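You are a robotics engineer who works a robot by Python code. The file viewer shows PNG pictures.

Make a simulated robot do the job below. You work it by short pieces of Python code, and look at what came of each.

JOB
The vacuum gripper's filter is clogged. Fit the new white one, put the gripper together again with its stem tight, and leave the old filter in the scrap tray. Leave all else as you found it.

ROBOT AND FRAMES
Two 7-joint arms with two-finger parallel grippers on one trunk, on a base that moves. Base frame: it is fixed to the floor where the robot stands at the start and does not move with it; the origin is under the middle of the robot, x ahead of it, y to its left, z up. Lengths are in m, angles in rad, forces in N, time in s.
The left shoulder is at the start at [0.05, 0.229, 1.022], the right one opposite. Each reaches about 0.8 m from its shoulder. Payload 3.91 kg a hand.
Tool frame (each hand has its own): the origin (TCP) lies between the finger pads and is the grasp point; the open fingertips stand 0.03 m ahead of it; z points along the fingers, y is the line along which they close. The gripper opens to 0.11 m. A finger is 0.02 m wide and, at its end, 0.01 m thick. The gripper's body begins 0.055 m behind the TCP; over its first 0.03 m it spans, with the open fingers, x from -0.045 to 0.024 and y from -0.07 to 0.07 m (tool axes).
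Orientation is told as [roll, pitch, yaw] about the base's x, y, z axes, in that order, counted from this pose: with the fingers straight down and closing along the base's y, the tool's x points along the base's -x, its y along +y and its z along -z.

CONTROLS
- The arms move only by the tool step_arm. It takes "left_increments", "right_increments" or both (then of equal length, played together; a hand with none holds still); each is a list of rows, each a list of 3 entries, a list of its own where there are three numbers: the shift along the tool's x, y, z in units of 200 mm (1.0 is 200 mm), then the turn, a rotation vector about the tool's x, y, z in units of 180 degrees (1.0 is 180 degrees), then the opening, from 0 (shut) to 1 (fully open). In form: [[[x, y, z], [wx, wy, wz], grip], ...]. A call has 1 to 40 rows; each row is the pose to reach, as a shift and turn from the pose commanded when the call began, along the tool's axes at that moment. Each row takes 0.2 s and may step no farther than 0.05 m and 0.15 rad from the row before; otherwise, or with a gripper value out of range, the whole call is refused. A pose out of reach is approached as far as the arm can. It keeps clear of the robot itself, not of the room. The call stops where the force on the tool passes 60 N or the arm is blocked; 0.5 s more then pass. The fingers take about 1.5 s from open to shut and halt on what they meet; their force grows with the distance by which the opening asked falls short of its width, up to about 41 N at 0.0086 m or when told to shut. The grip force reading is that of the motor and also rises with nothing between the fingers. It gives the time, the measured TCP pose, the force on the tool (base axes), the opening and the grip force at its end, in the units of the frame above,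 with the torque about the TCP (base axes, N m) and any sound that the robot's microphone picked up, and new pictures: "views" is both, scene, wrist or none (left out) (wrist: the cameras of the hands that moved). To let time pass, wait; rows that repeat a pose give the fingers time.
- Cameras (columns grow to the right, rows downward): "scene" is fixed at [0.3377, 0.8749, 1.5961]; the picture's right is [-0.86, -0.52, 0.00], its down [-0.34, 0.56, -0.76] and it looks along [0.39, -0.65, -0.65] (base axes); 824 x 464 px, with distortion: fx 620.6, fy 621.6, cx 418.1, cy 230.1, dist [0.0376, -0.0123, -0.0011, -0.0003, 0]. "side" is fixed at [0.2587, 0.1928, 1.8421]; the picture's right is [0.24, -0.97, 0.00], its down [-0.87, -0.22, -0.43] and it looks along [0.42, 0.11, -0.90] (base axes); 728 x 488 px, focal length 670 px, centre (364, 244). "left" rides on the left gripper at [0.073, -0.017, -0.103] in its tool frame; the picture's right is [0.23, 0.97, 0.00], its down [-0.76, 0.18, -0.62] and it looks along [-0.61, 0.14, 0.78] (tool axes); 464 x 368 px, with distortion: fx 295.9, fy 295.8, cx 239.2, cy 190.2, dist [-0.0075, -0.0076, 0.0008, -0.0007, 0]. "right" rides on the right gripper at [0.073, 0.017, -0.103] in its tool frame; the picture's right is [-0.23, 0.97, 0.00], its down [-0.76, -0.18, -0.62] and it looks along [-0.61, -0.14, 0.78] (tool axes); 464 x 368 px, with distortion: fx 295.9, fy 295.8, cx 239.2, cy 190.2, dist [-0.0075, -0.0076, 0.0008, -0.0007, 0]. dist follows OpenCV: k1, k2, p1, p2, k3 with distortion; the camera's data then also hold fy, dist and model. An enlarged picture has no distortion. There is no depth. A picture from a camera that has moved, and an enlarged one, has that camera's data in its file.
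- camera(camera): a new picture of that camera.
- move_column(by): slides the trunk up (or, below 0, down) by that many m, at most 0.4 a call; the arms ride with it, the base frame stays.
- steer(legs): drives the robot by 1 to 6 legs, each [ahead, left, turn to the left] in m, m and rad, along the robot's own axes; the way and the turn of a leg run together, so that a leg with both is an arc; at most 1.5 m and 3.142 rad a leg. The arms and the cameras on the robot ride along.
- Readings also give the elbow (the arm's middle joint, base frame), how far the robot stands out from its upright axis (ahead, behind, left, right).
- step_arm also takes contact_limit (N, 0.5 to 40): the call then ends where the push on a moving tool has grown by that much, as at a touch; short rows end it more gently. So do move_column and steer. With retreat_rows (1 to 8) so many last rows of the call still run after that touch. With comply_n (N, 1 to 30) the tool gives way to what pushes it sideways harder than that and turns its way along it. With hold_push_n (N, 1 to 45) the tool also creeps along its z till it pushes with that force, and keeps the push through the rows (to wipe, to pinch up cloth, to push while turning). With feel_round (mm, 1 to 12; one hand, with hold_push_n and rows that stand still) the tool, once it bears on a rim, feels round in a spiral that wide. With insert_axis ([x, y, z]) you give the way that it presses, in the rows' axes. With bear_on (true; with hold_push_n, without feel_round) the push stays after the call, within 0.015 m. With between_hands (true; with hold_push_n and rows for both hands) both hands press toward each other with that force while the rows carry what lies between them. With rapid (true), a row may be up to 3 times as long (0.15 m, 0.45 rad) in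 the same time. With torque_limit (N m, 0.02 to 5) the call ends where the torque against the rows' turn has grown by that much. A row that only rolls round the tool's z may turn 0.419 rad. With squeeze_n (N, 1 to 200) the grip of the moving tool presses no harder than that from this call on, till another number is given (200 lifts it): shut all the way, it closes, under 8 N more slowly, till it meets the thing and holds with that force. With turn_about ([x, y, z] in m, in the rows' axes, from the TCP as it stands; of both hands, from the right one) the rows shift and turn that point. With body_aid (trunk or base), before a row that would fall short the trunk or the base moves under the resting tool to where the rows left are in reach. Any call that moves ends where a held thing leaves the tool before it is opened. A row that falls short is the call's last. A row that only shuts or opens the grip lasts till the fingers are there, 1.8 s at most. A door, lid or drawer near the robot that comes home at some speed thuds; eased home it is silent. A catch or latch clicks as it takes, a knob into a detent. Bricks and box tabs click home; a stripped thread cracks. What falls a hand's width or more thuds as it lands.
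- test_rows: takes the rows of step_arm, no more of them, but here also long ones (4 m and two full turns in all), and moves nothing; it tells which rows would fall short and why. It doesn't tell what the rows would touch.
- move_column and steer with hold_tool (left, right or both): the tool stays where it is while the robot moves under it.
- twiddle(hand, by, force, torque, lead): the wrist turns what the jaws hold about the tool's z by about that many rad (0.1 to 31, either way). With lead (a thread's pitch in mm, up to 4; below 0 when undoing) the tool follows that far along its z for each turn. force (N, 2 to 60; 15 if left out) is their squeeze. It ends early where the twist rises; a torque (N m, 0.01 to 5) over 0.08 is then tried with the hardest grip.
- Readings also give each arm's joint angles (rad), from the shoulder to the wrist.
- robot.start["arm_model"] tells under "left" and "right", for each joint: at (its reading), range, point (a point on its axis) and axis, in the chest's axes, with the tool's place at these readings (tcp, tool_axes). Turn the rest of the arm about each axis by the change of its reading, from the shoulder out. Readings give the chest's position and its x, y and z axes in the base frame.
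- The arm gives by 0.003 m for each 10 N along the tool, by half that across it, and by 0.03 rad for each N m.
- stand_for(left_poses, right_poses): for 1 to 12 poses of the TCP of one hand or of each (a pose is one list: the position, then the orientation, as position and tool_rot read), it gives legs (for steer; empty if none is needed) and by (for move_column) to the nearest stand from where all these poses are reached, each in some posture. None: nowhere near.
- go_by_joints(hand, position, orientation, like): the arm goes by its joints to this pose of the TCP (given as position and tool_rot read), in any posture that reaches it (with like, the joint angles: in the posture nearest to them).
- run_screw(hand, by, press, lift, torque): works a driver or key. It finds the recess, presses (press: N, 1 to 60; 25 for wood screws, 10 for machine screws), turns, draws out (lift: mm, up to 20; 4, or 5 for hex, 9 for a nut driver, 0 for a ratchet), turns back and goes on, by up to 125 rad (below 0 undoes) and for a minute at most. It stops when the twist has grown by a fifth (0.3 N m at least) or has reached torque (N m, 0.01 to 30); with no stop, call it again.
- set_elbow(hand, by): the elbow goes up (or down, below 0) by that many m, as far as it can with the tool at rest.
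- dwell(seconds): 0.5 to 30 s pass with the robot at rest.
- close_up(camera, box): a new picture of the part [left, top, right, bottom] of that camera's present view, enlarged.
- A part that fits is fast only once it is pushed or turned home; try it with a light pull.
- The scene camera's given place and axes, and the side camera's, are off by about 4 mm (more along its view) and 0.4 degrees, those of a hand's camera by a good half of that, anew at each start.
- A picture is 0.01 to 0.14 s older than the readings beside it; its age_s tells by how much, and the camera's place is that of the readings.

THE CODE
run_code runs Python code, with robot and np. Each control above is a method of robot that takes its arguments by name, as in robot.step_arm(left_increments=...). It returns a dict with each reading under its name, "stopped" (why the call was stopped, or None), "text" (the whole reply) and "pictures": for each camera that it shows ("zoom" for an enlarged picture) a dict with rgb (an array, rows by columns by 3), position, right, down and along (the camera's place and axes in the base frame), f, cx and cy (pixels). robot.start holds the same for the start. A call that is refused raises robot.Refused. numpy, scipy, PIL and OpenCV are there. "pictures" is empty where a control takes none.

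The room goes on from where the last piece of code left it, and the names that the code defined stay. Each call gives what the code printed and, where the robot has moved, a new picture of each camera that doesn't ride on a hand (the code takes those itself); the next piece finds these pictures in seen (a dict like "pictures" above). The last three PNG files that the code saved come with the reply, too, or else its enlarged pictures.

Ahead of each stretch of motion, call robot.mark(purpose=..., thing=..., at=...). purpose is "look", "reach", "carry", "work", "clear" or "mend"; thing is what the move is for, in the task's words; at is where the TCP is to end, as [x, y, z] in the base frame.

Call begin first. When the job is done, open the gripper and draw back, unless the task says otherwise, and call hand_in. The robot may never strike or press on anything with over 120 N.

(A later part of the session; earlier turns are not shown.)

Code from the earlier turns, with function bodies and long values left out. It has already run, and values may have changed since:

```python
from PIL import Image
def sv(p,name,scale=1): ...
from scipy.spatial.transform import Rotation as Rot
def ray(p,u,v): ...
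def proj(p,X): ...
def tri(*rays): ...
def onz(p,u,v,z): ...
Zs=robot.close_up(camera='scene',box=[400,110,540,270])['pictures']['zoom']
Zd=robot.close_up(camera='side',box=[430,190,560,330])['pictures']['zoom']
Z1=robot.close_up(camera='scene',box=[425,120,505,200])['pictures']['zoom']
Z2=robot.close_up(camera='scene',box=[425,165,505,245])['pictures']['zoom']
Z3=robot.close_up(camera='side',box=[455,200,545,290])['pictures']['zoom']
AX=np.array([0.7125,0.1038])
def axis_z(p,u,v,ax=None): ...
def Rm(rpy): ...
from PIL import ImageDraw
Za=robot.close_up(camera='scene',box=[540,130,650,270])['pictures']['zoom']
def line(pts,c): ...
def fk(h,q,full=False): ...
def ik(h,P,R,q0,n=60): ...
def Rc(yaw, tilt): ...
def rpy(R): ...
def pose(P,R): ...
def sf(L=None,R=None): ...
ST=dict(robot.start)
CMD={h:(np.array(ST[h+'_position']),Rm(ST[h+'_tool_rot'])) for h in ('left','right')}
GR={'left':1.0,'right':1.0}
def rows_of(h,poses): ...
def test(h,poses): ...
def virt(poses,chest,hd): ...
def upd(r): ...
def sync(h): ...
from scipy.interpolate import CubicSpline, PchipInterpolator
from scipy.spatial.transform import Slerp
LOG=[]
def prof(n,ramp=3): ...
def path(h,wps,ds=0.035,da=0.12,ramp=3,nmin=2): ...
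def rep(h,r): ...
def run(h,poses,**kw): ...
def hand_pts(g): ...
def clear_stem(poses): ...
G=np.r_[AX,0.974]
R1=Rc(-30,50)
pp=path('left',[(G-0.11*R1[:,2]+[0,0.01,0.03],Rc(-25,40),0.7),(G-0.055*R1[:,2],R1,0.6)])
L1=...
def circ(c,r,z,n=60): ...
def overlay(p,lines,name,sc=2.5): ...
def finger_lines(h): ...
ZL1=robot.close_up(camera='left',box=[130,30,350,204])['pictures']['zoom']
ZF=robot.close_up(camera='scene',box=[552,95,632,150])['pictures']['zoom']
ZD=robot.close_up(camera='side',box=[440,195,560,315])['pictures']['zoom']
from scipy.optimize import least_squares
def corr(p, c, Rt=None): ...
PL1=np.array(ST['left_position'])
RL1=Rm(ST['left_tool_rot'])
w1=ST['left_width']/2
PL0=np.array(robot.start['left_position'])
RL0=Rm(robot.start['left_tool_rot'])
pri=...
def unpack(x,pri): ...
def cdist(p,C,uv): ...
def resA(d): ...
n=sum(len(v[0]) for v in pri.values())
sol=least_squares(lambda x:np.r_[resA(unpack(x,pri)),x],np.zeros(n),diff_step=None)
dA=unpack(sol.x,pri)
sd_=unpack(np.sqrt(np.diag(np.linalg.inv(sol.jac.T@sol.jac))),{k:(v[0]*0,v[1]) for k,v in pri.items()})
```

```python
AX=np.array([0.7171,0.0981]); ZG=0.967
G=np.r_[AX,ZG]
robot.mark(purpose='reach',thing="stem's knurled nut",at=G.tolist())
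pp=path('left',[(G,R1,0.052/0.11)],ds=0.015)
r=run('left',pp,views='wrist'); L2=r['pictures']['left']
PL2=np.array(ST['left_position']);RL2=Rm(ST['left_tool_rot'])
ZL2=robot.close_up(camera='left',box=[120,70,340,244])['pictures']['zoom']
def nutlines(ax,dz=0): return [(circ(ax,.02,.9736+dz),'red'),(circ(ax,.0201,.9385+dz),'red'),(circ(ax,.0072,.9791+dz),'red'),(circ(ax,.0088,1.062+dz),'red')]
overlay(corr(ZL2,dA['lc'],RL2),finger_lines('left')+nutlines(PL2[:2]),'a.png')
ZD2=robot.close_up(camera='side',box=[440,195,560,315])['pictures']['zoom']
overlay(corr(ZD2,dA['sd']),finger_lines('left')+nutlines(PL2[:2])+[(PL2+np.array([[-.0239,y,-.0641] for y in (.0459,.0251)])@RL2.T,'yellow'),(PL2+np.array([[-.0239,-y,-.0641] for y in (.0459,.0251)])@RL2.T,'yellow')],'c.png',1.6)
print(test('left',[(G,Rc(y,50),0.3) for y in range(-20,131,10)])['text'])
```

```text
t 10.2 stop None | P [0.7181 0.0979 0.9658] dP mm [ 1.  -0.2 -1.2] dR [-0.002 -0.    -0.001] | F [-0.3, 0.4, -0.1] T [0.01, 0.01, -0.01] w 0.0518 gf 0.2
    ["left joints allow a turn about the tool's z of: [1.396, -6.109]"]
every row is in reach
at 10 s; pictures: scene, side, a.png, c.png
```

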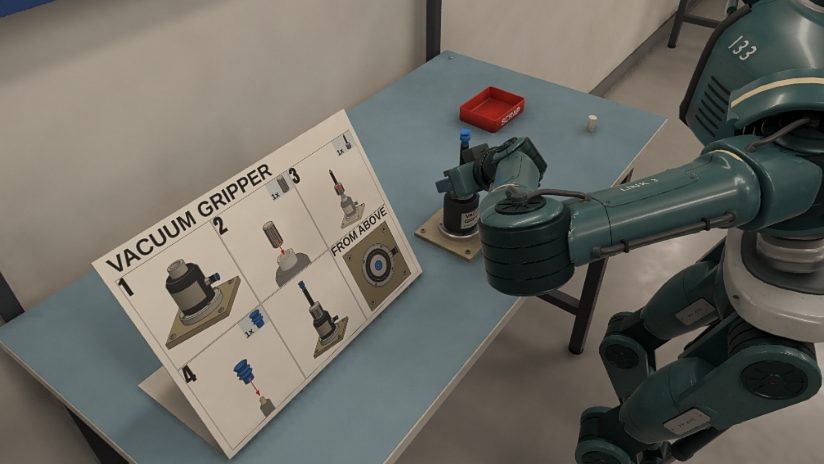

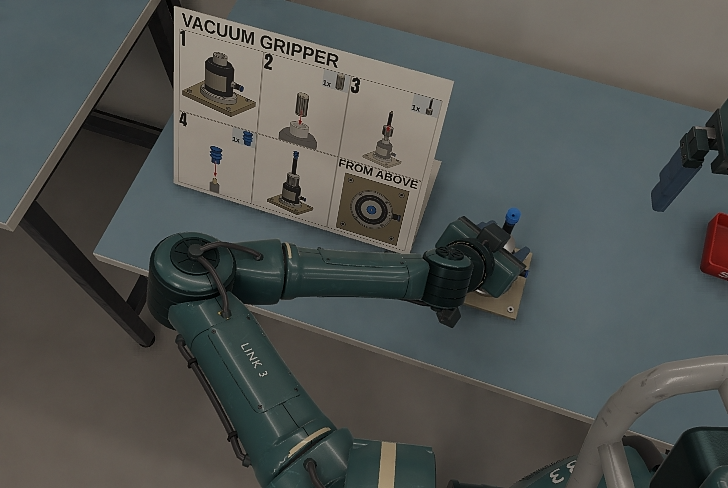

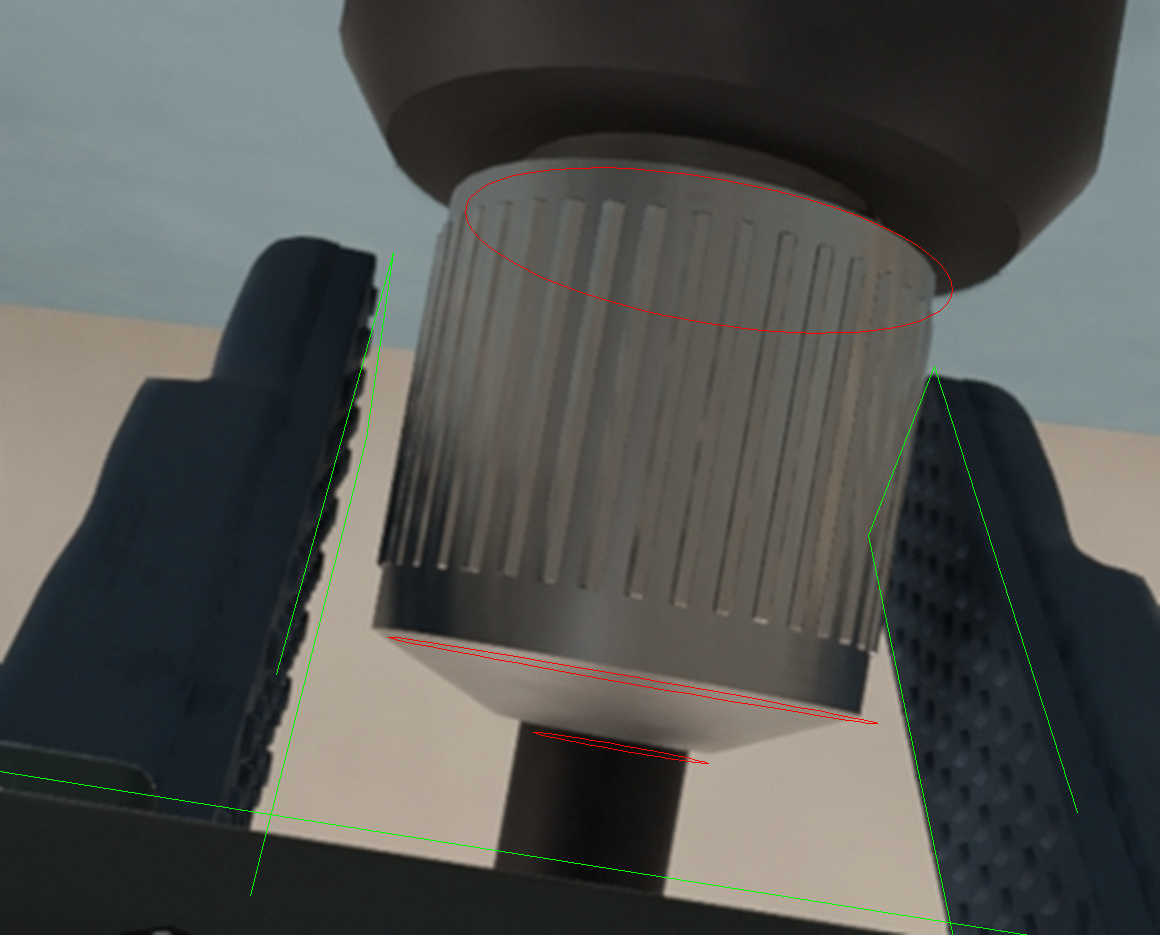

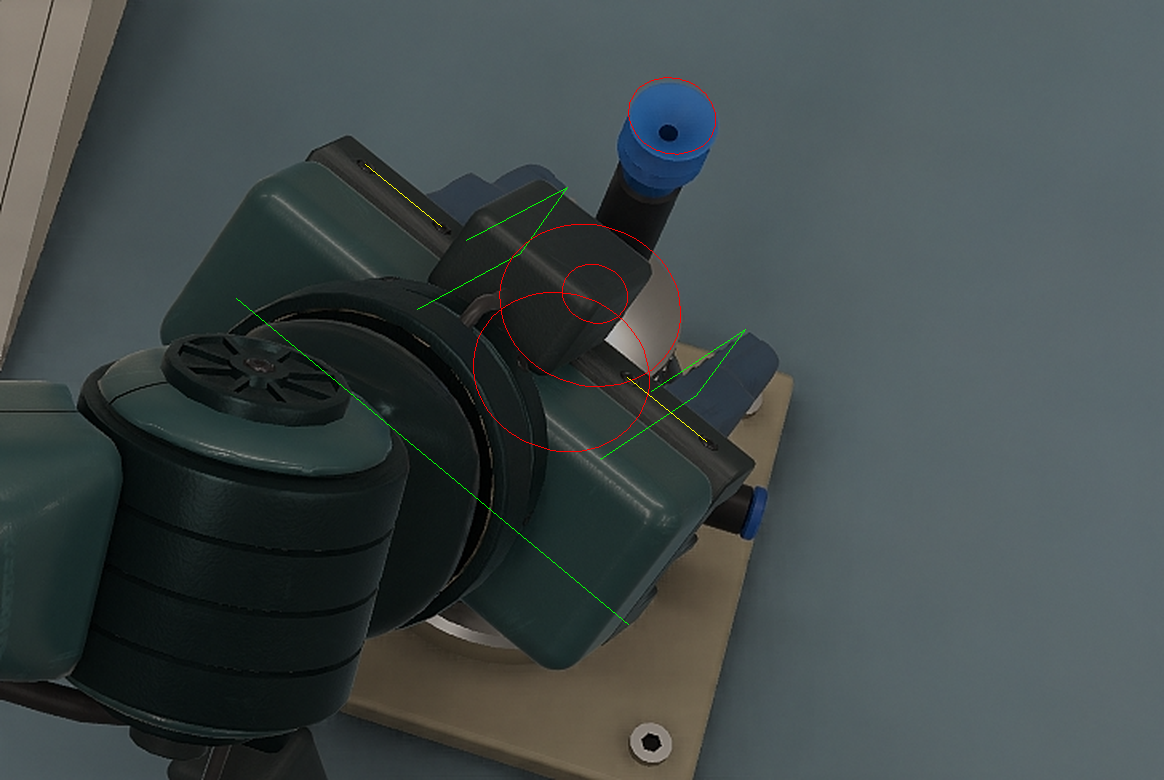

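```python
AX=np.array([0.7165,0.0976]); G=np.r_[AX,ZG]
robot.mark(purpose='reach',thing="stem's knurled nut",at=G.tolist())
r=run('left',[(G,R1,0.0)],squeeze_n=35)
print(R1.T@np.array(r['left_ft_force']))
for i in range(3):
    c=robot.camera(camera='left'); print(c['text'],c.keys())
sv(robot.close_up(camera='left',box=[120,70,340,244])['pictures']['zoom'],'a.png',2.5)
```

```text
t 11.2 stop None | P [0.7163 0.096  0.9662] dP mm [-0.2 -1.6 -0.8] dR [-0.002 -0.    -0.001] | F [-0.5, 0.5, -0.5] T [0.0, 0.0, 0.07] w 0.0387 gf 33.0
    ["left joints allow a turn about the tool's z of: [1.396, -6.109]"]
[ 0.8221  0.183  -0.2018]
taken dict_keys(['stopped', 'text', 'taken', 'pictures'])
taken dict_keys(['stopped', 'text', 'taken', 'pictures'])
taken dict_keys(['stopped', 'text', 'taken', 'pictures'])
at 11 s; pictures: scene, side, a.png
```

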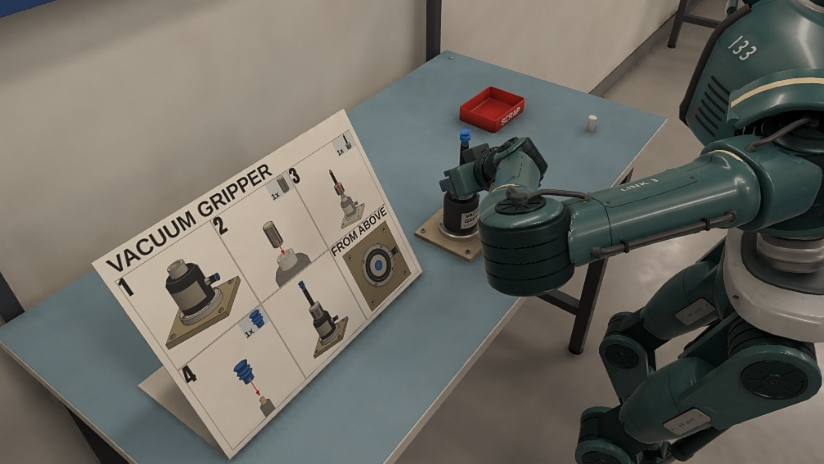

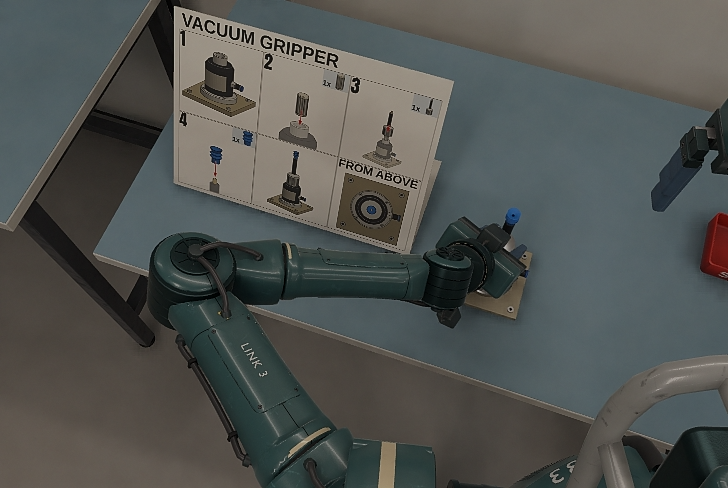

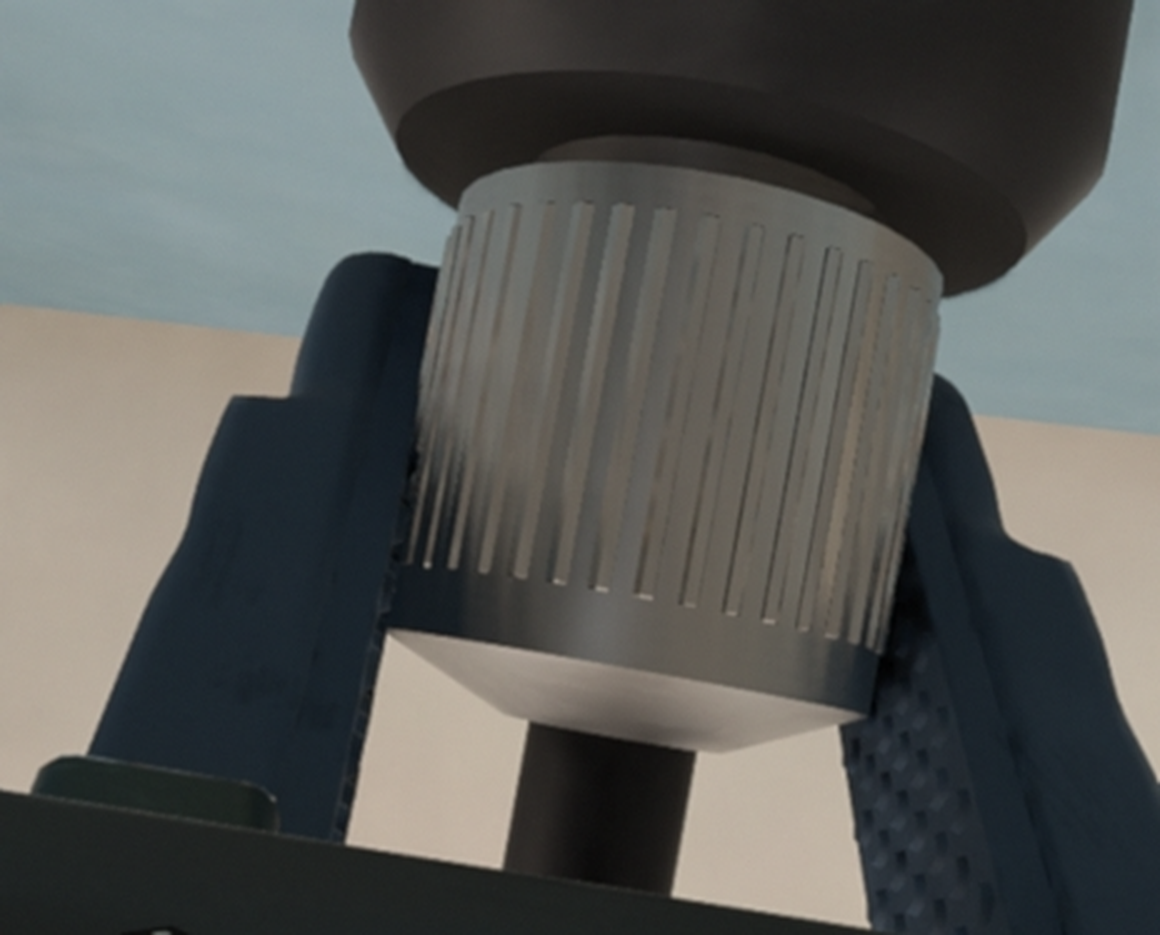

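```python
YAW=-30.; ZC=ZG
def swing(y1,dz=0,g=0.0,step=7.0,ax=None,ramp=2,g_first=None,nmin=1):
    n=max(nmin,int(np.ceil(abs(y1-YAW)/step))+ramp-1); u=prof(n,ramp)
    P0=CMD['left'][0]; P1=np.r_[AX if ax is None else ax,P0[2]+dz]
    return [(P0+(P1-P0)*s,Rc(YAW+(y1-YAW)*s,50),g) for s in u]
def do_swing(y1,dz=0,g=0.0,step=7.0,ramp=2,nmin=1,**kw):
    global YAW
    r=run('left',swing(y1,dz,g,step,ramp=ramp,nmin=nmin),**kw)
    YAW=y1 if not r['stopped'] else float(np.degrees(r['left_tool_rot'][2]))
    print('    yaw',round(YAW,1),r['left_joint angles'],r['left_elbow'],r['chest position'][2]); return r
def nutpic(): return robot.close_up(camera='left',box=[120,70,340,244])['pictures']['zoom']
N0=nutpic()
robot.mark(purpose='work',thing="stem (unscrew)",at=G.tolist())
r=do_swing(-28,ramp=1,nmin=2)
if not r['stopped']: r=do_swing(-20,dz=0.00005,step=4,ramp=1)
N1=nutpic(); sv(np.hstack([N0['rgb'],N1['rgb']]),'a.png',1.6)
```

```text
t 12.0 stop None | P [0.7163 0.0961 0.9662] dP mm [-0.2 -1.5 -0.8] dR [-0.003  0.    -0.013] | F [-1.3, 0.2, 0.1] T [0.0, 0.0, -0.34] w 0.0387 gf 32.6
    ["left joints allow a turn about the tool's z of: [1.396, -5.934]"]
    yaw -28 [1.484, 0.785, -1.911, 2.114, -2.709, 0.749, -1.894] [0.4806, 0.4313, 1.1865] 1.2111
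t 12.7 stop None | P [0.7164 0.0962 0.9663] dP mm [-0.1 -1.4 -0.7] dR [-0.003 -0.    -0.012] | F [-0.3, 0.9, 0.7] T [0.06, 0.02, -0.26] w 0.0387 gf 32.9
    ["left joints allow a turn about the tool's z of: [1.571, -5.934]"]
    yaw -20 [1.435, 0.747, -1.864, 2.136, -2.765, 0.925, -1.77] [0.4872, 0.42, 1.1724] 1.2112
at 13 s; pictures: scene, side, a.png
```

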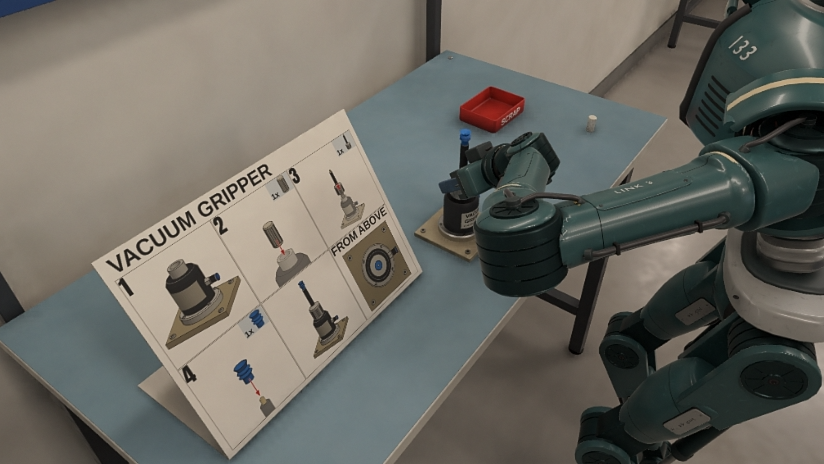

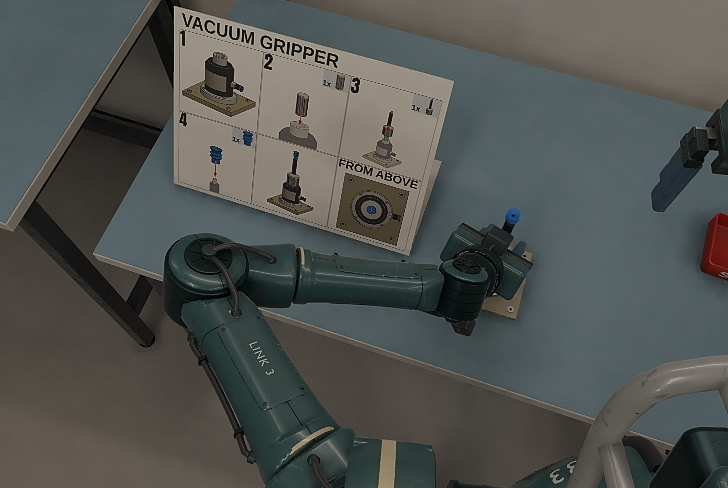

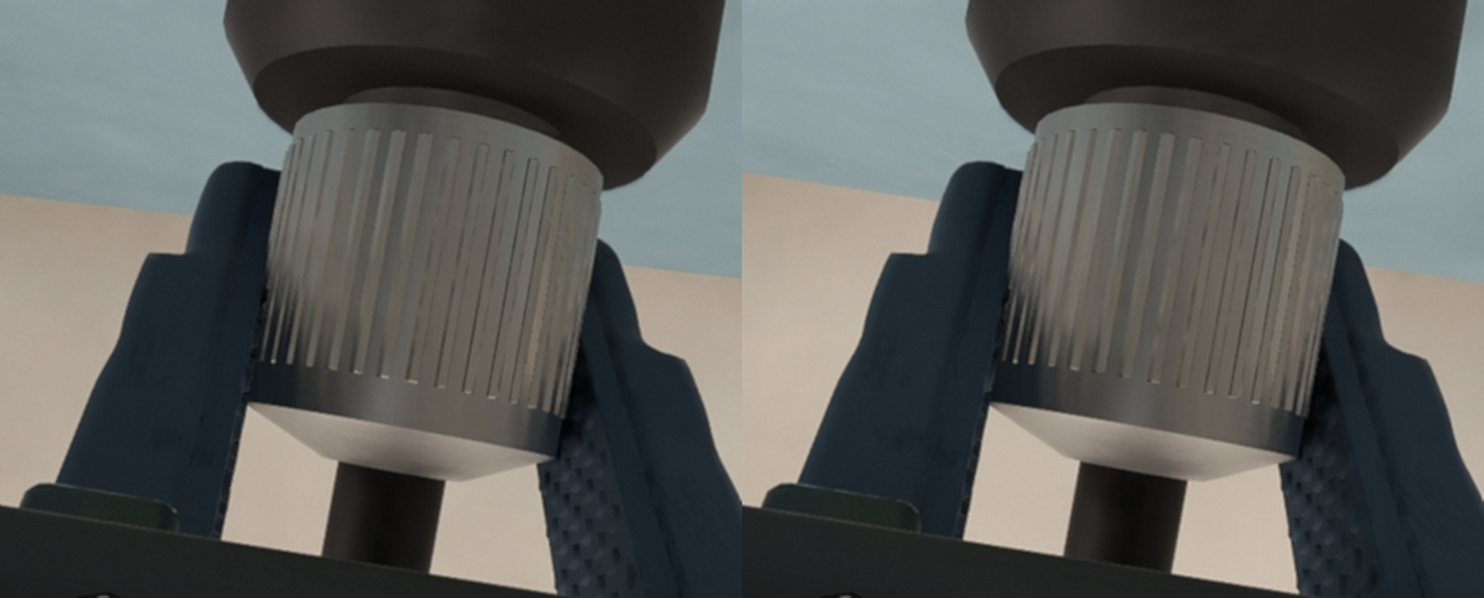

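```python
r=do_swing(55,dz=0.0005)
N2=nutpic(); sv(np.hstack([N0['rgb'],N2['rgb']]),'a.png',1.6)
```

```text
t 15.4 stop None | P [0.7169 0.0985 0.9664] dP mm [ 0.4  0.9 -1.1] dR [ 0.002 -0.005 -0.   ] | F [2.8, 2.7, 0.1] T [-0.1, 0.06, -0.02] w 0.0387 gf 33.1
    ["left joints allow a turn about the tool's z of: [2.443, -3.84]"]
    yaw 55 [1.499, 0.136, -1.887, 1.703, -2.262, 1.932, -0.733] [0.5829, 0.2612, 1.1825] 1.2113
at 15 s; pictures: scene, side, a.png
```

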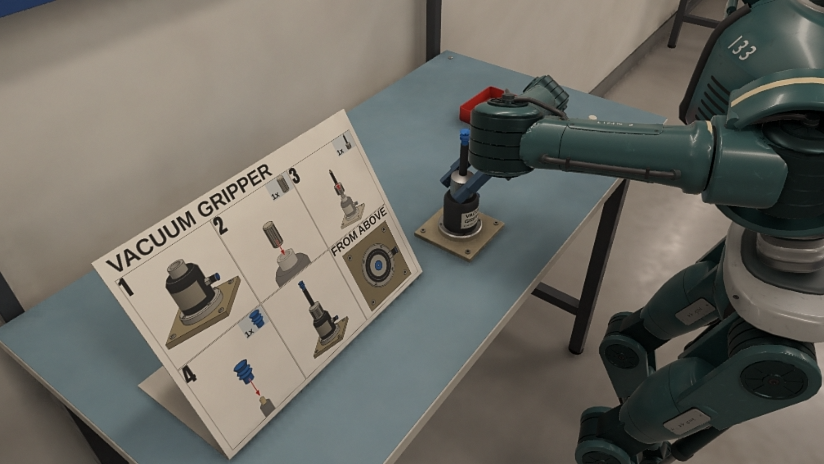

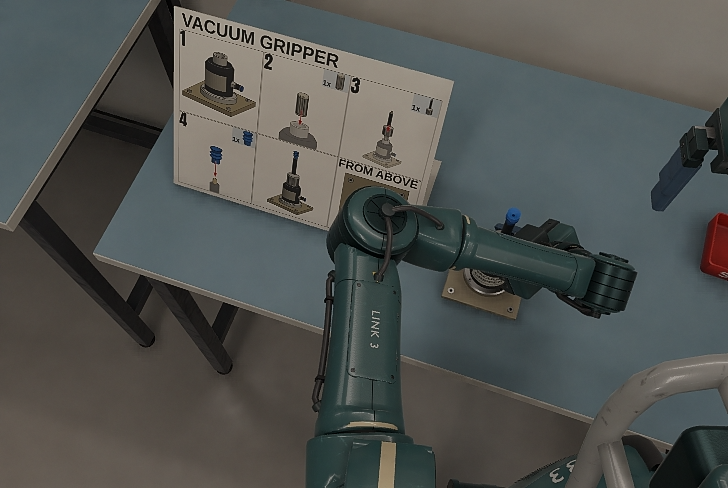

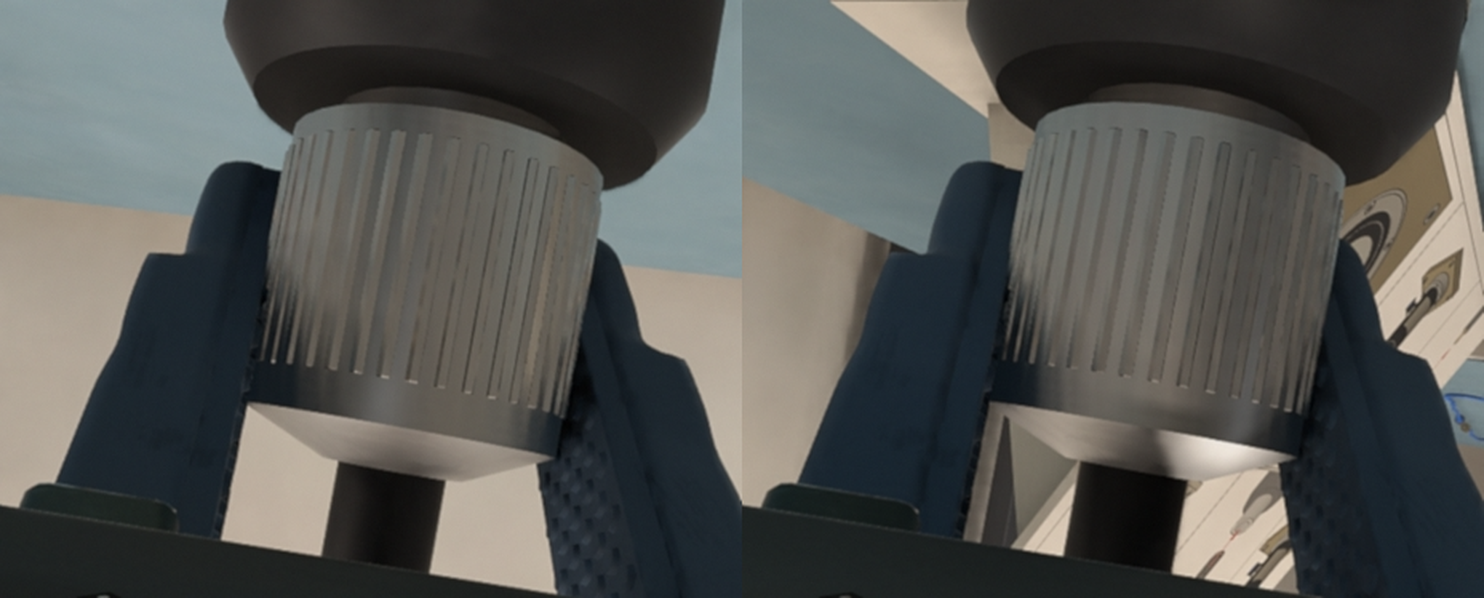

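```python
CH=np.array([0.2608,-0.0392,1.2113]); HH=Rot.from_euler('z',0.136).as_matrix()
q=np.array(ST['left_joint angles'])
for y in (55,70,80,90,100,110,120,130):
    P=HH.T@(G-CH);R=HH.T@Rc(y,50)
    def f(q):
        p,r_=fk('left',q); return np.r_[p-P,Rot.from_matrix(r_@R.T).as_rotvec(),q[5]-2.007]
    q=least_squares(f,q).x; pts=fk('left',q,True)[2]@HH.T+CH
    e,w=pts[3],pts[5]; c=np.r_[AX,1.066]; t=np.clip((c-e)@(w-e)/((w-e)@(w-e)),0,1)
    print(y,q.round(2),e.round(3),'cup to forearm axis',round(np.linalg.norm(e+t*(w-e)-c),3),round(t,2))
```

```text
55 [ 1.4   0.16 -1.78  1.7  -2.38  2.01 -0.81] [0.576 0.266 1.154] cup to forearm axis 0.114 0.69
70 [ 1.49  0.06 -1.87  1.53 -2.11  2.01 -0.6 ] [0.586 0.235 1.181] cup to forearm axis 0.104 0.65
80 [ 1.53  0.   -1.91  1.4  -1.95  2.01 -0.5 ] [0.588 0.218 1.191] cup to forearm axis 0.099 0.64
90 [ 1.55 -0.05 -1.96  1.27 -1.81  2.01 -0.41] [0.59  0.202 1.197] cup to forearm axis 0.095 0.62
100 [ 1.56 -0.1  -2.    1.14 -1.67  2.01 -0.34] [0.59  0.188 1.201] cup to forearm axis 0.091 0.61
110 [ 1.57 -0.14 -2.06  1.01 -1.52  2.01 -0.28] [0.589 0.176 1.203] cup to forearm axis 0.088 0.61
120 [ 1.58 -0.18 -2.14  0.87 -1.36  2.01 -0.22] [0.588 0.164 1.204] cup to forearm axis 0.085 0.6
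130 [ 1.59 -0.22 -2.25  0.74 -1.17  2.01 -0.17] [0.587 0.152 1.203] cup to forearm axis 0.082 0.59
at 15 s; pictures: none, as the robot has not moved
```

```python
AX0=AX.copy(); AX=AX0+[0.0003,0.0005]
r=do_swing(120,dz=0.0012)
N3=nutpic(); sv(np.hstack([N0['rgb'],N3['rgb']]),'a.png',1.6)
```

```text
t 18.2 stop None | P [0.7149 0.0976 0.9673] dP mm [-1.9 -0.5 -1.4] dR [-0.001 -0.002  0.002] | F [-3.1, 3.5, -0.1] T [-0.05, -0.05, -0.03] w 0.0387 gf 31.9
    ["left joints allow a turn about the tool's z of: [2.793, -3.316]"]
    yaw 120 [1.583, -0.175, -2.124, 0.881, -1.363, 2.014, -0.213] [0.589, 0.1652, 1.2011] 1.2081
at 18 s; pictures: scene, side, a.png
```

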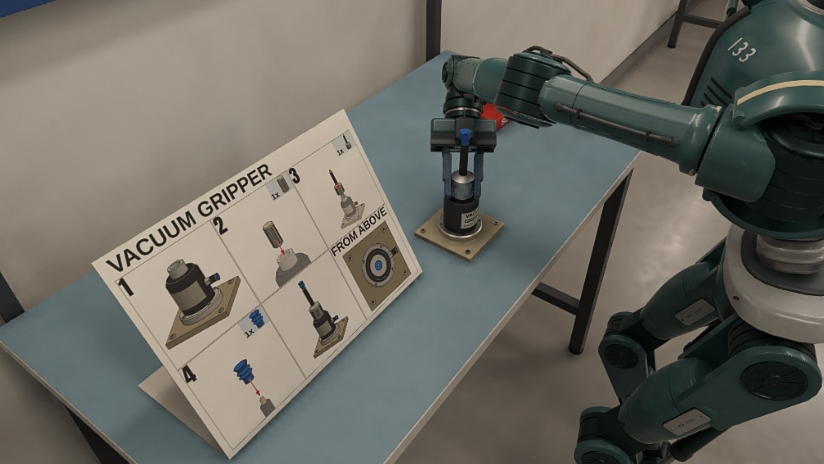

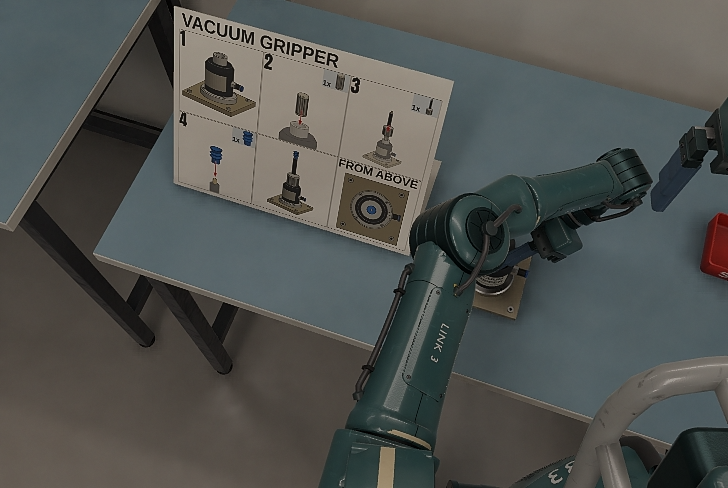

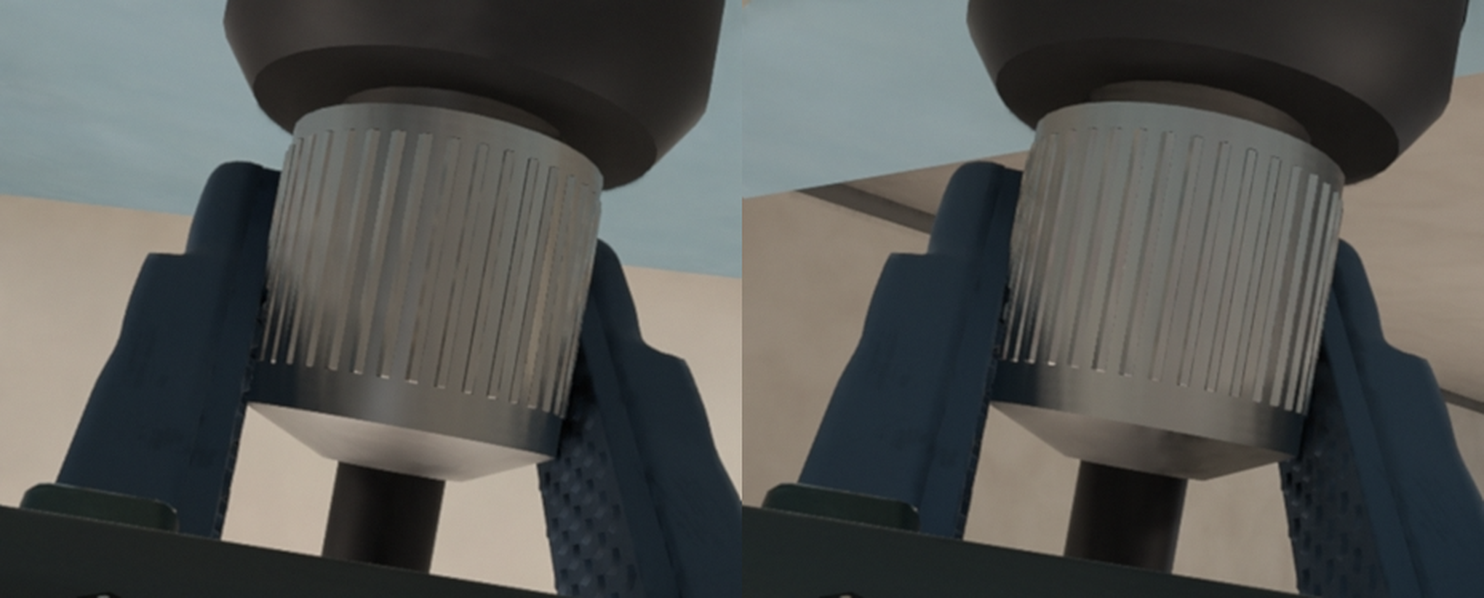

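```python
AX=np.array([0.7163,0.0982]); OPEN=0.050/0.11; TURNED=150.
def regrip(y1,z):
    global YAW
    P,R=CMD['left']
    sw=swing(y1,z-P[2],OPEN,step=8.2)
    r=run('left',[(P,R,OPEN)]+sw+[(sw[-1][0],sw[-1][1],0.0)])
    YAW=y1 if not r['stopped'] else float(np.degrees(r['left_tool_rot'][2]))
    print('    yaw',round(YAW,1),r['left_joint angles'],r['left_elbow'],r['chest position'][2]); return r
t=test('left',[(G,Rc(y,50),0.3) for y in list(range(105,-46,-15))+list(range(-30,121,15))])['text']; print(t)
Y0=-45 if 'every' in t else -30
robot.mark(purpose='work',thing="stem (unscrew)",at=[AX[0],AX[1],0.969])
r=regrip(Y0,ZG+0.002*TURNED/360)
Na=nutpic()
if not r['stopped'] and np.linalg.norm(r['left_ft_force'])<10:
    r=do_swing(120,dz=0.002*(120-Y0)/360+0.0013,step=8.2); TURNED+=YAW-Y0
Nb=nutpic(); sv(np.hstack([Na['rgb'],Nb['rgb']]),'a.png',1.6)
```

```text
every row is in reach
t 24.7 stop None | P [0.716  0.0974 0.9673] dP mm [-0.3 -0.8 -0.5] dR [-0.    -0.003  0.002] | F [1.1, -0.5, 0.0] T [-0.02, 0.0, 0.02] w 0.0387 gf 32.1
    ["left joints allow a turn about the tool's z of: [1.222, -6.283]"]
    yaw -45 [1.812, 0.714, -2.3, 2.03, -2.777, 0.302, -1.813] [0.491, 0.4152, 1.2588] 1.2125
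t 29.7 stop None | P [0.7167 0.0983 0.9673] dP mm [ 0.4  0.1 -2.7] dR [-0.001 -0.    -0.003] | F [-2.3, 1.5, -3.2] T [0.05, -0.06, -0.03] w 0.0386 gf 32.2
    ["left joints allow a turn about the tool's z of: [2.793, -3.316]"]
    yaw 120 [1.592, -0.178, -2.136, 0.885, -1.351, 2.009, -0.216] [0.5899, 0.1627, 1.2018] 1.2085
at 30 s; pictures: scene, side, a.png
```

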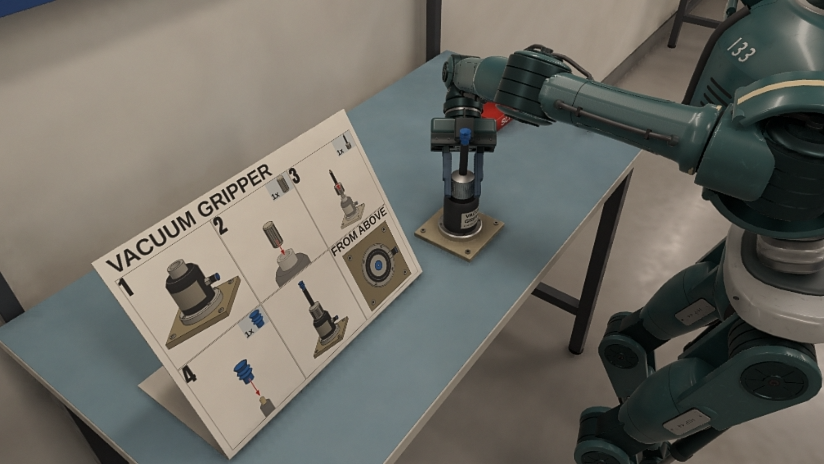

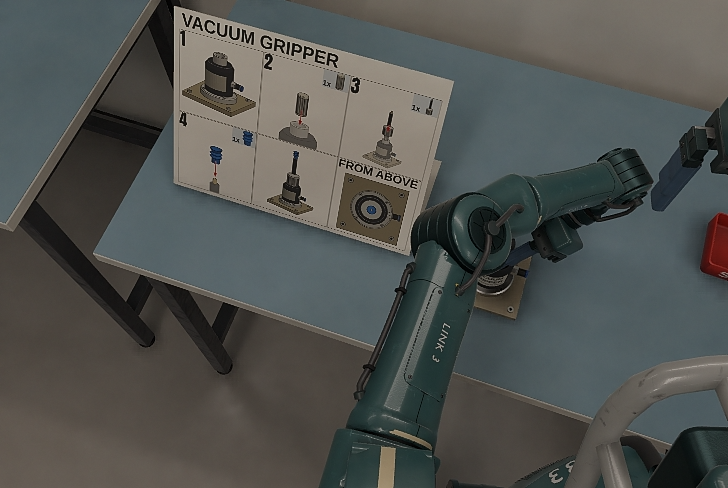

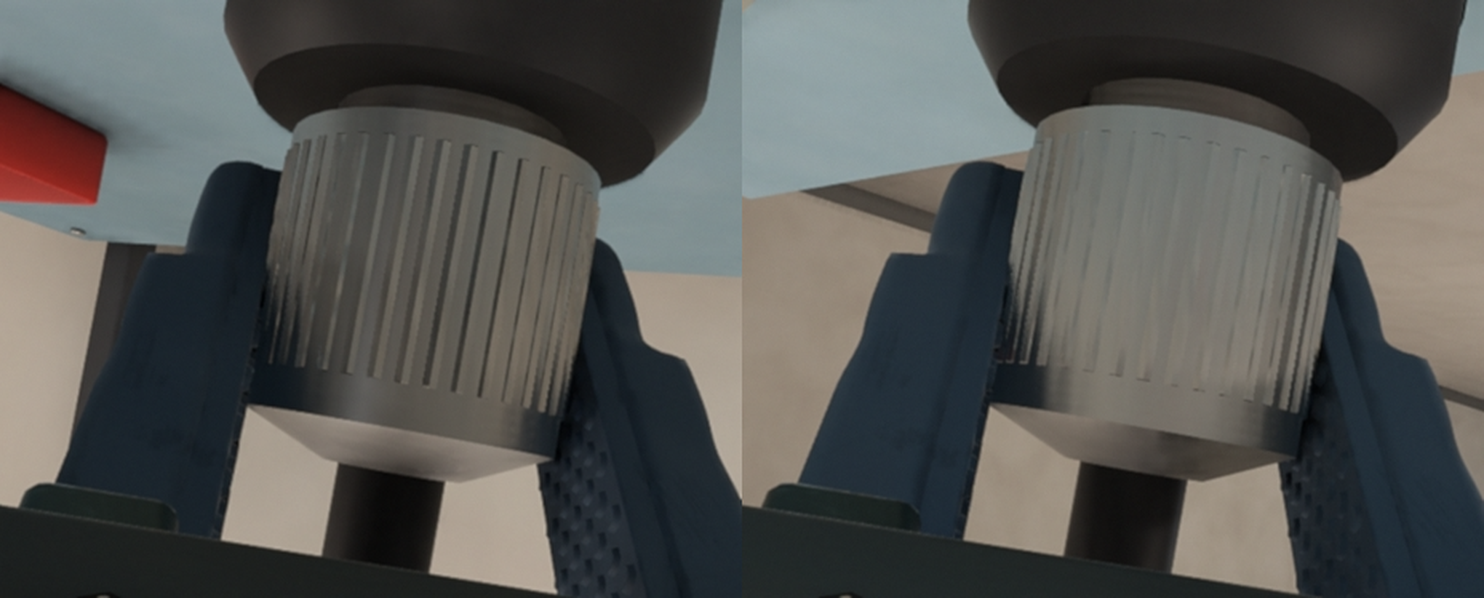

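```python
PITCH=0.0016
def undo():
    global TURNED
    robot.mark(purpose='work',thing="stem (unscrew)",at=[AX[0],AX[1],ZG+PITCH*(TURNED+165)/360])
    r=regrip(Y0,ZG+PITCH*TURNED/360)
    Na=nutpic()
    if not r['stopped'] and np.linalg.norm(r['left_ft_force'])<10:
        r=do_swing(120,dz=PITCH*(120-Y0)/360+0.0017,step=8.2); TURNED+=YAW-Y0
    Nb=nutpic(); sv(np.hstack([Na['rgb'],Nb['rgb']]),'a.png',1.6); print(TURNED); return r
r=undo()
```

```text
t 35.9 stop None | P [0.7167 0.0981 0.9671] dP mm [ 0.4 -0.1 -1.3] dR [ 0.003 -0.005 -0.001] | F [-0.2, 0.5, -0.2] T [0.12, -0.18, 0.0] w 0.0392 gf 32.4
    ["left joints allow a turn about the tool's z of: [1.222, -6.283]"]
    yaw -45 [1.843, 0.709, -2.321, 2.039, -2.773, 0.297, -1.798] [0.4888, 0.4185, 1.2582] 1.2063
t 40.6 stop None | P [0.7155 0.0977 0.9687] dP mm [-0.8 -0.5 -2.1] dR [-0.     0.003 -0.   ] | F [-2.1, -2.0, -4.9] T [-0.08, 0.15, -0.04] w 0.0394 gf 32.1
    ["left joints allow a turn about the tool's z of: [2.793, -3.316]"]
    yaw 120 [1.59, -0.182, -2.14, 0.878, -1.347, 2.009, -0.22] [0.5879, 0.162, 1.2053] 1.2096
480.0
at 41 s; pictures: scene, side, a.png
```

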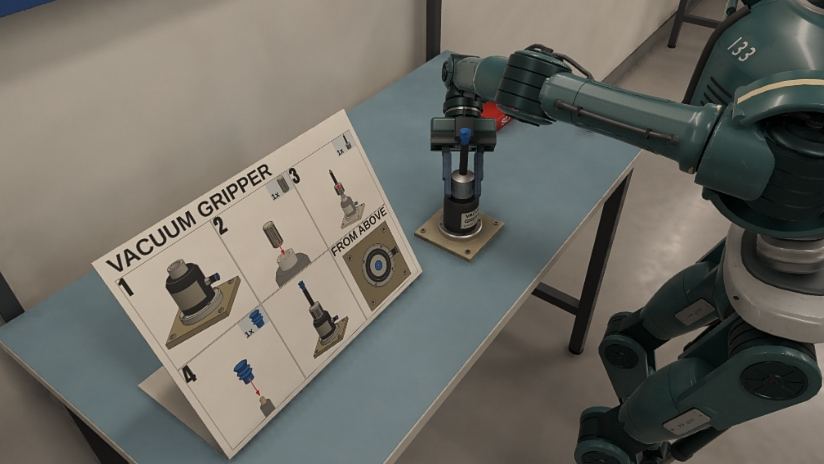

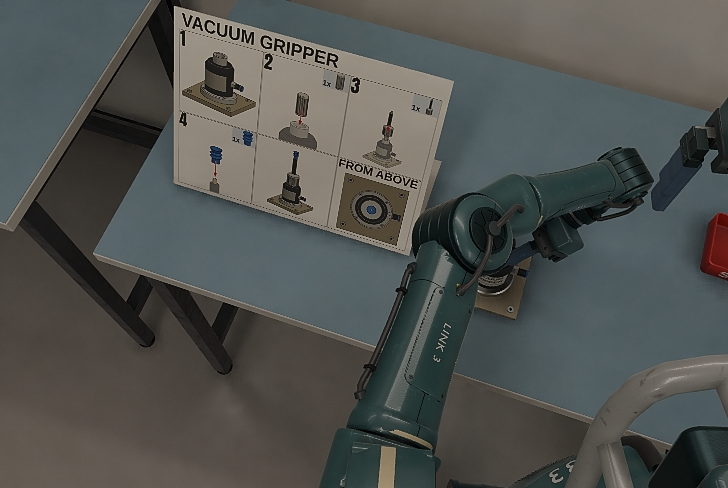

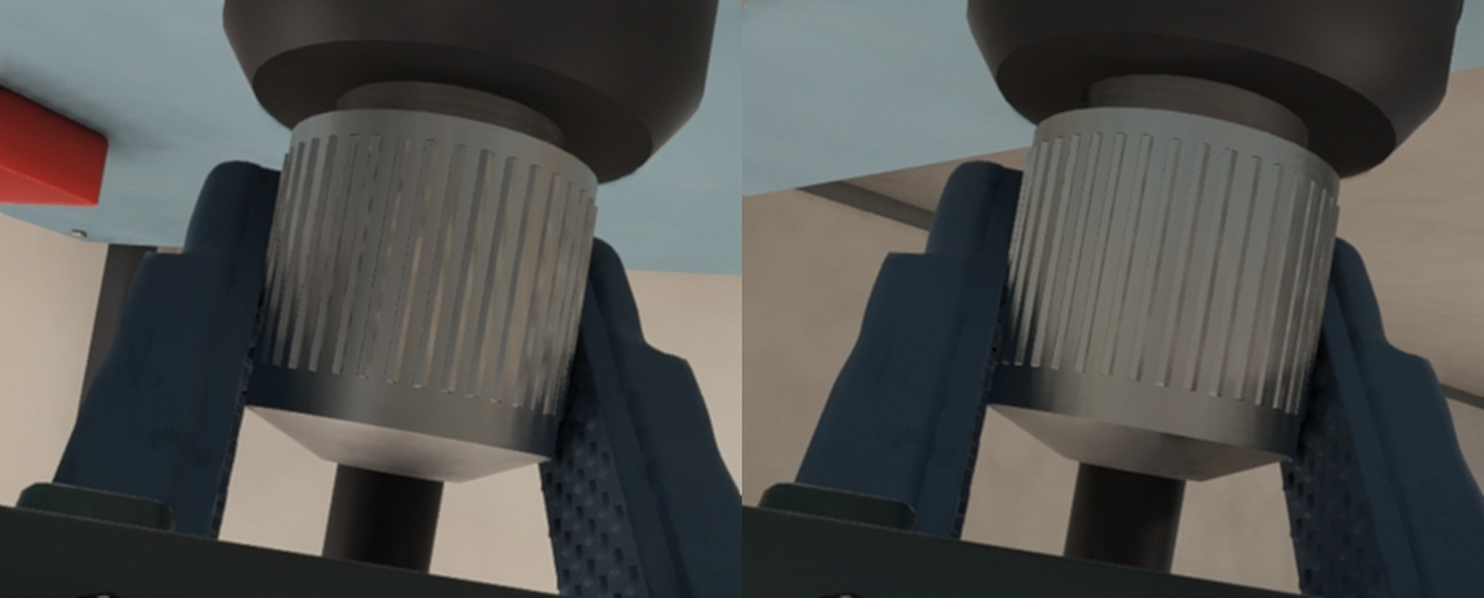

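```python
Y0=-38; PITCH=0.0018
r=undo()
```

```text
t 47.0 stop None | P [0.715  0.0977 0.9687] dP mm [-1.3 -0.5 -0.7] dR [-0.001 -0.003  0.002] | F [0.2, 0.3, 3.0] T [0.01, 0.05, 0.03] w 0.0384 gf 33.0
    ["left joints allow a turn about the tool's z of: [1.396, -6.283]"]
    yaw -38 [1.794, 0.707, -2.274, 2.079, -2.829, 0.459, -1.681] [0.4919, 0.4144, 1.255] 1.2131
t 51.5 stop None | P [0.7165 0.0975 0.9707] dP mm [ 0.2 -0.7 -1.2] dR [ 0.001  0.002 -0.004] | F [-2.0, -0.4, -2.8] T [-0.02, -0.07, -0.05] w 0.0384 gf 32.3
    ["left joints allow a turn about the tool's z of: [2.793, -3.316]"]
    yaw 120 [1.588, -0.178, -2.124, 0.878, -1.361, 2.021, -0.22] [0.586, 0.1653, 1.204] 1.2088
638.0
at 51 s; pictures: scene, side, a.png
```

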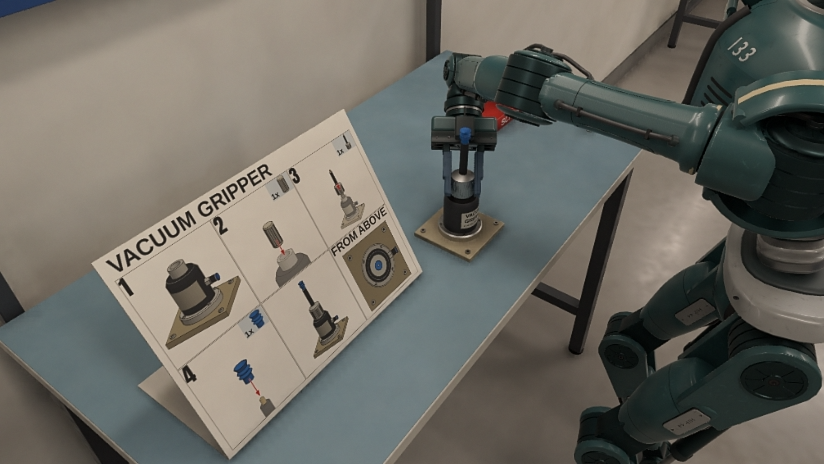

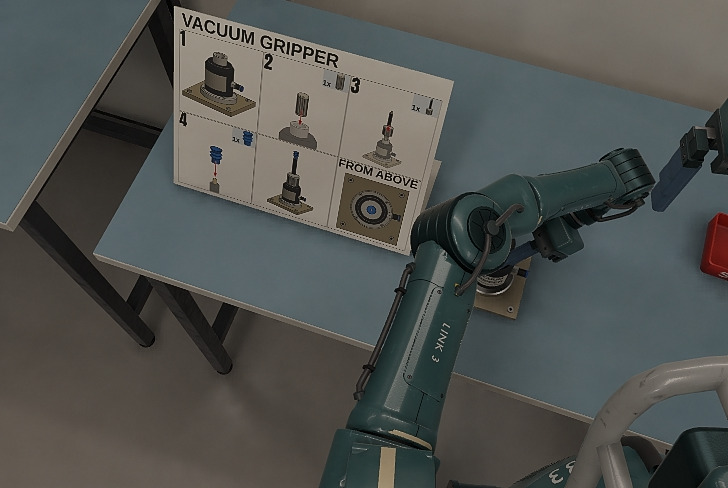

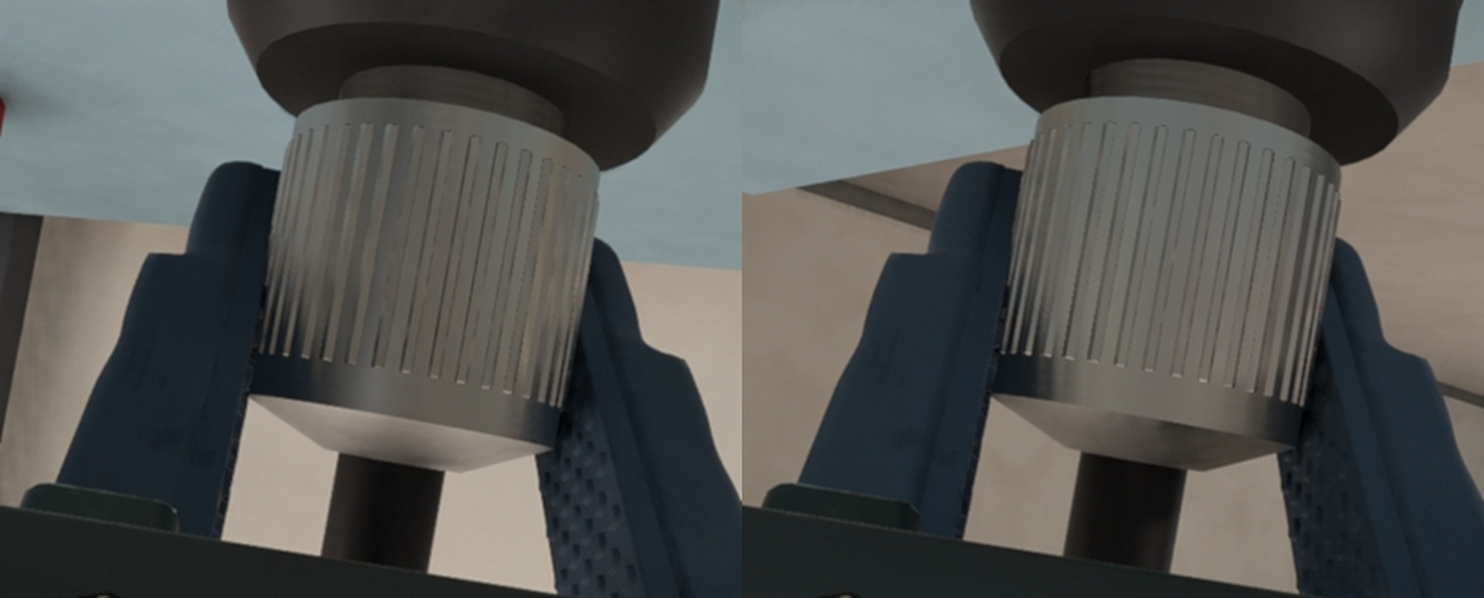

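```python
PITCH=0.0015
r=undo()
```

```text
t 57.4 stop None | P [0.7169 0.0975 0.9688] dP mm [ 0.6 -0.7 -0.9] dR [-0.001 -0.006 -0.002] | F [-0.9, -0.7, -0.5] T [0.02, 0.02, -0.02] w 0.0394 gf 32.7
    ["left joints allow a turn about the tool's z of: [1.396, -6.283]"]
    yaw -38 [1.808, 0.703, -2.281, 2.079, -2.826, 0.456, -1.677] [0.4929, 0.4134, 1.2522] 1.2106
t 62.1 stop None | P [0.7159 0.0988 0.9695] dP mm [-0.4  0.6 -2.5] dR [-0.     0.003  0.002] | F [-0.6, 0.3, -2.3] T [0.0, 0.07, -0.03] w 0.0394 gf 32.2
    ["left joints allow a turn about the tool's z of: [2.793, -3.316]"]
    yaw 120 [1.592, -0.178, -2.135, 0.878, -1.349, 2.014, -0.22] [0.586, 0.1674, 1.2058] 1.2108
796.0
at 62 s; pictures: scene, side, a.png
```

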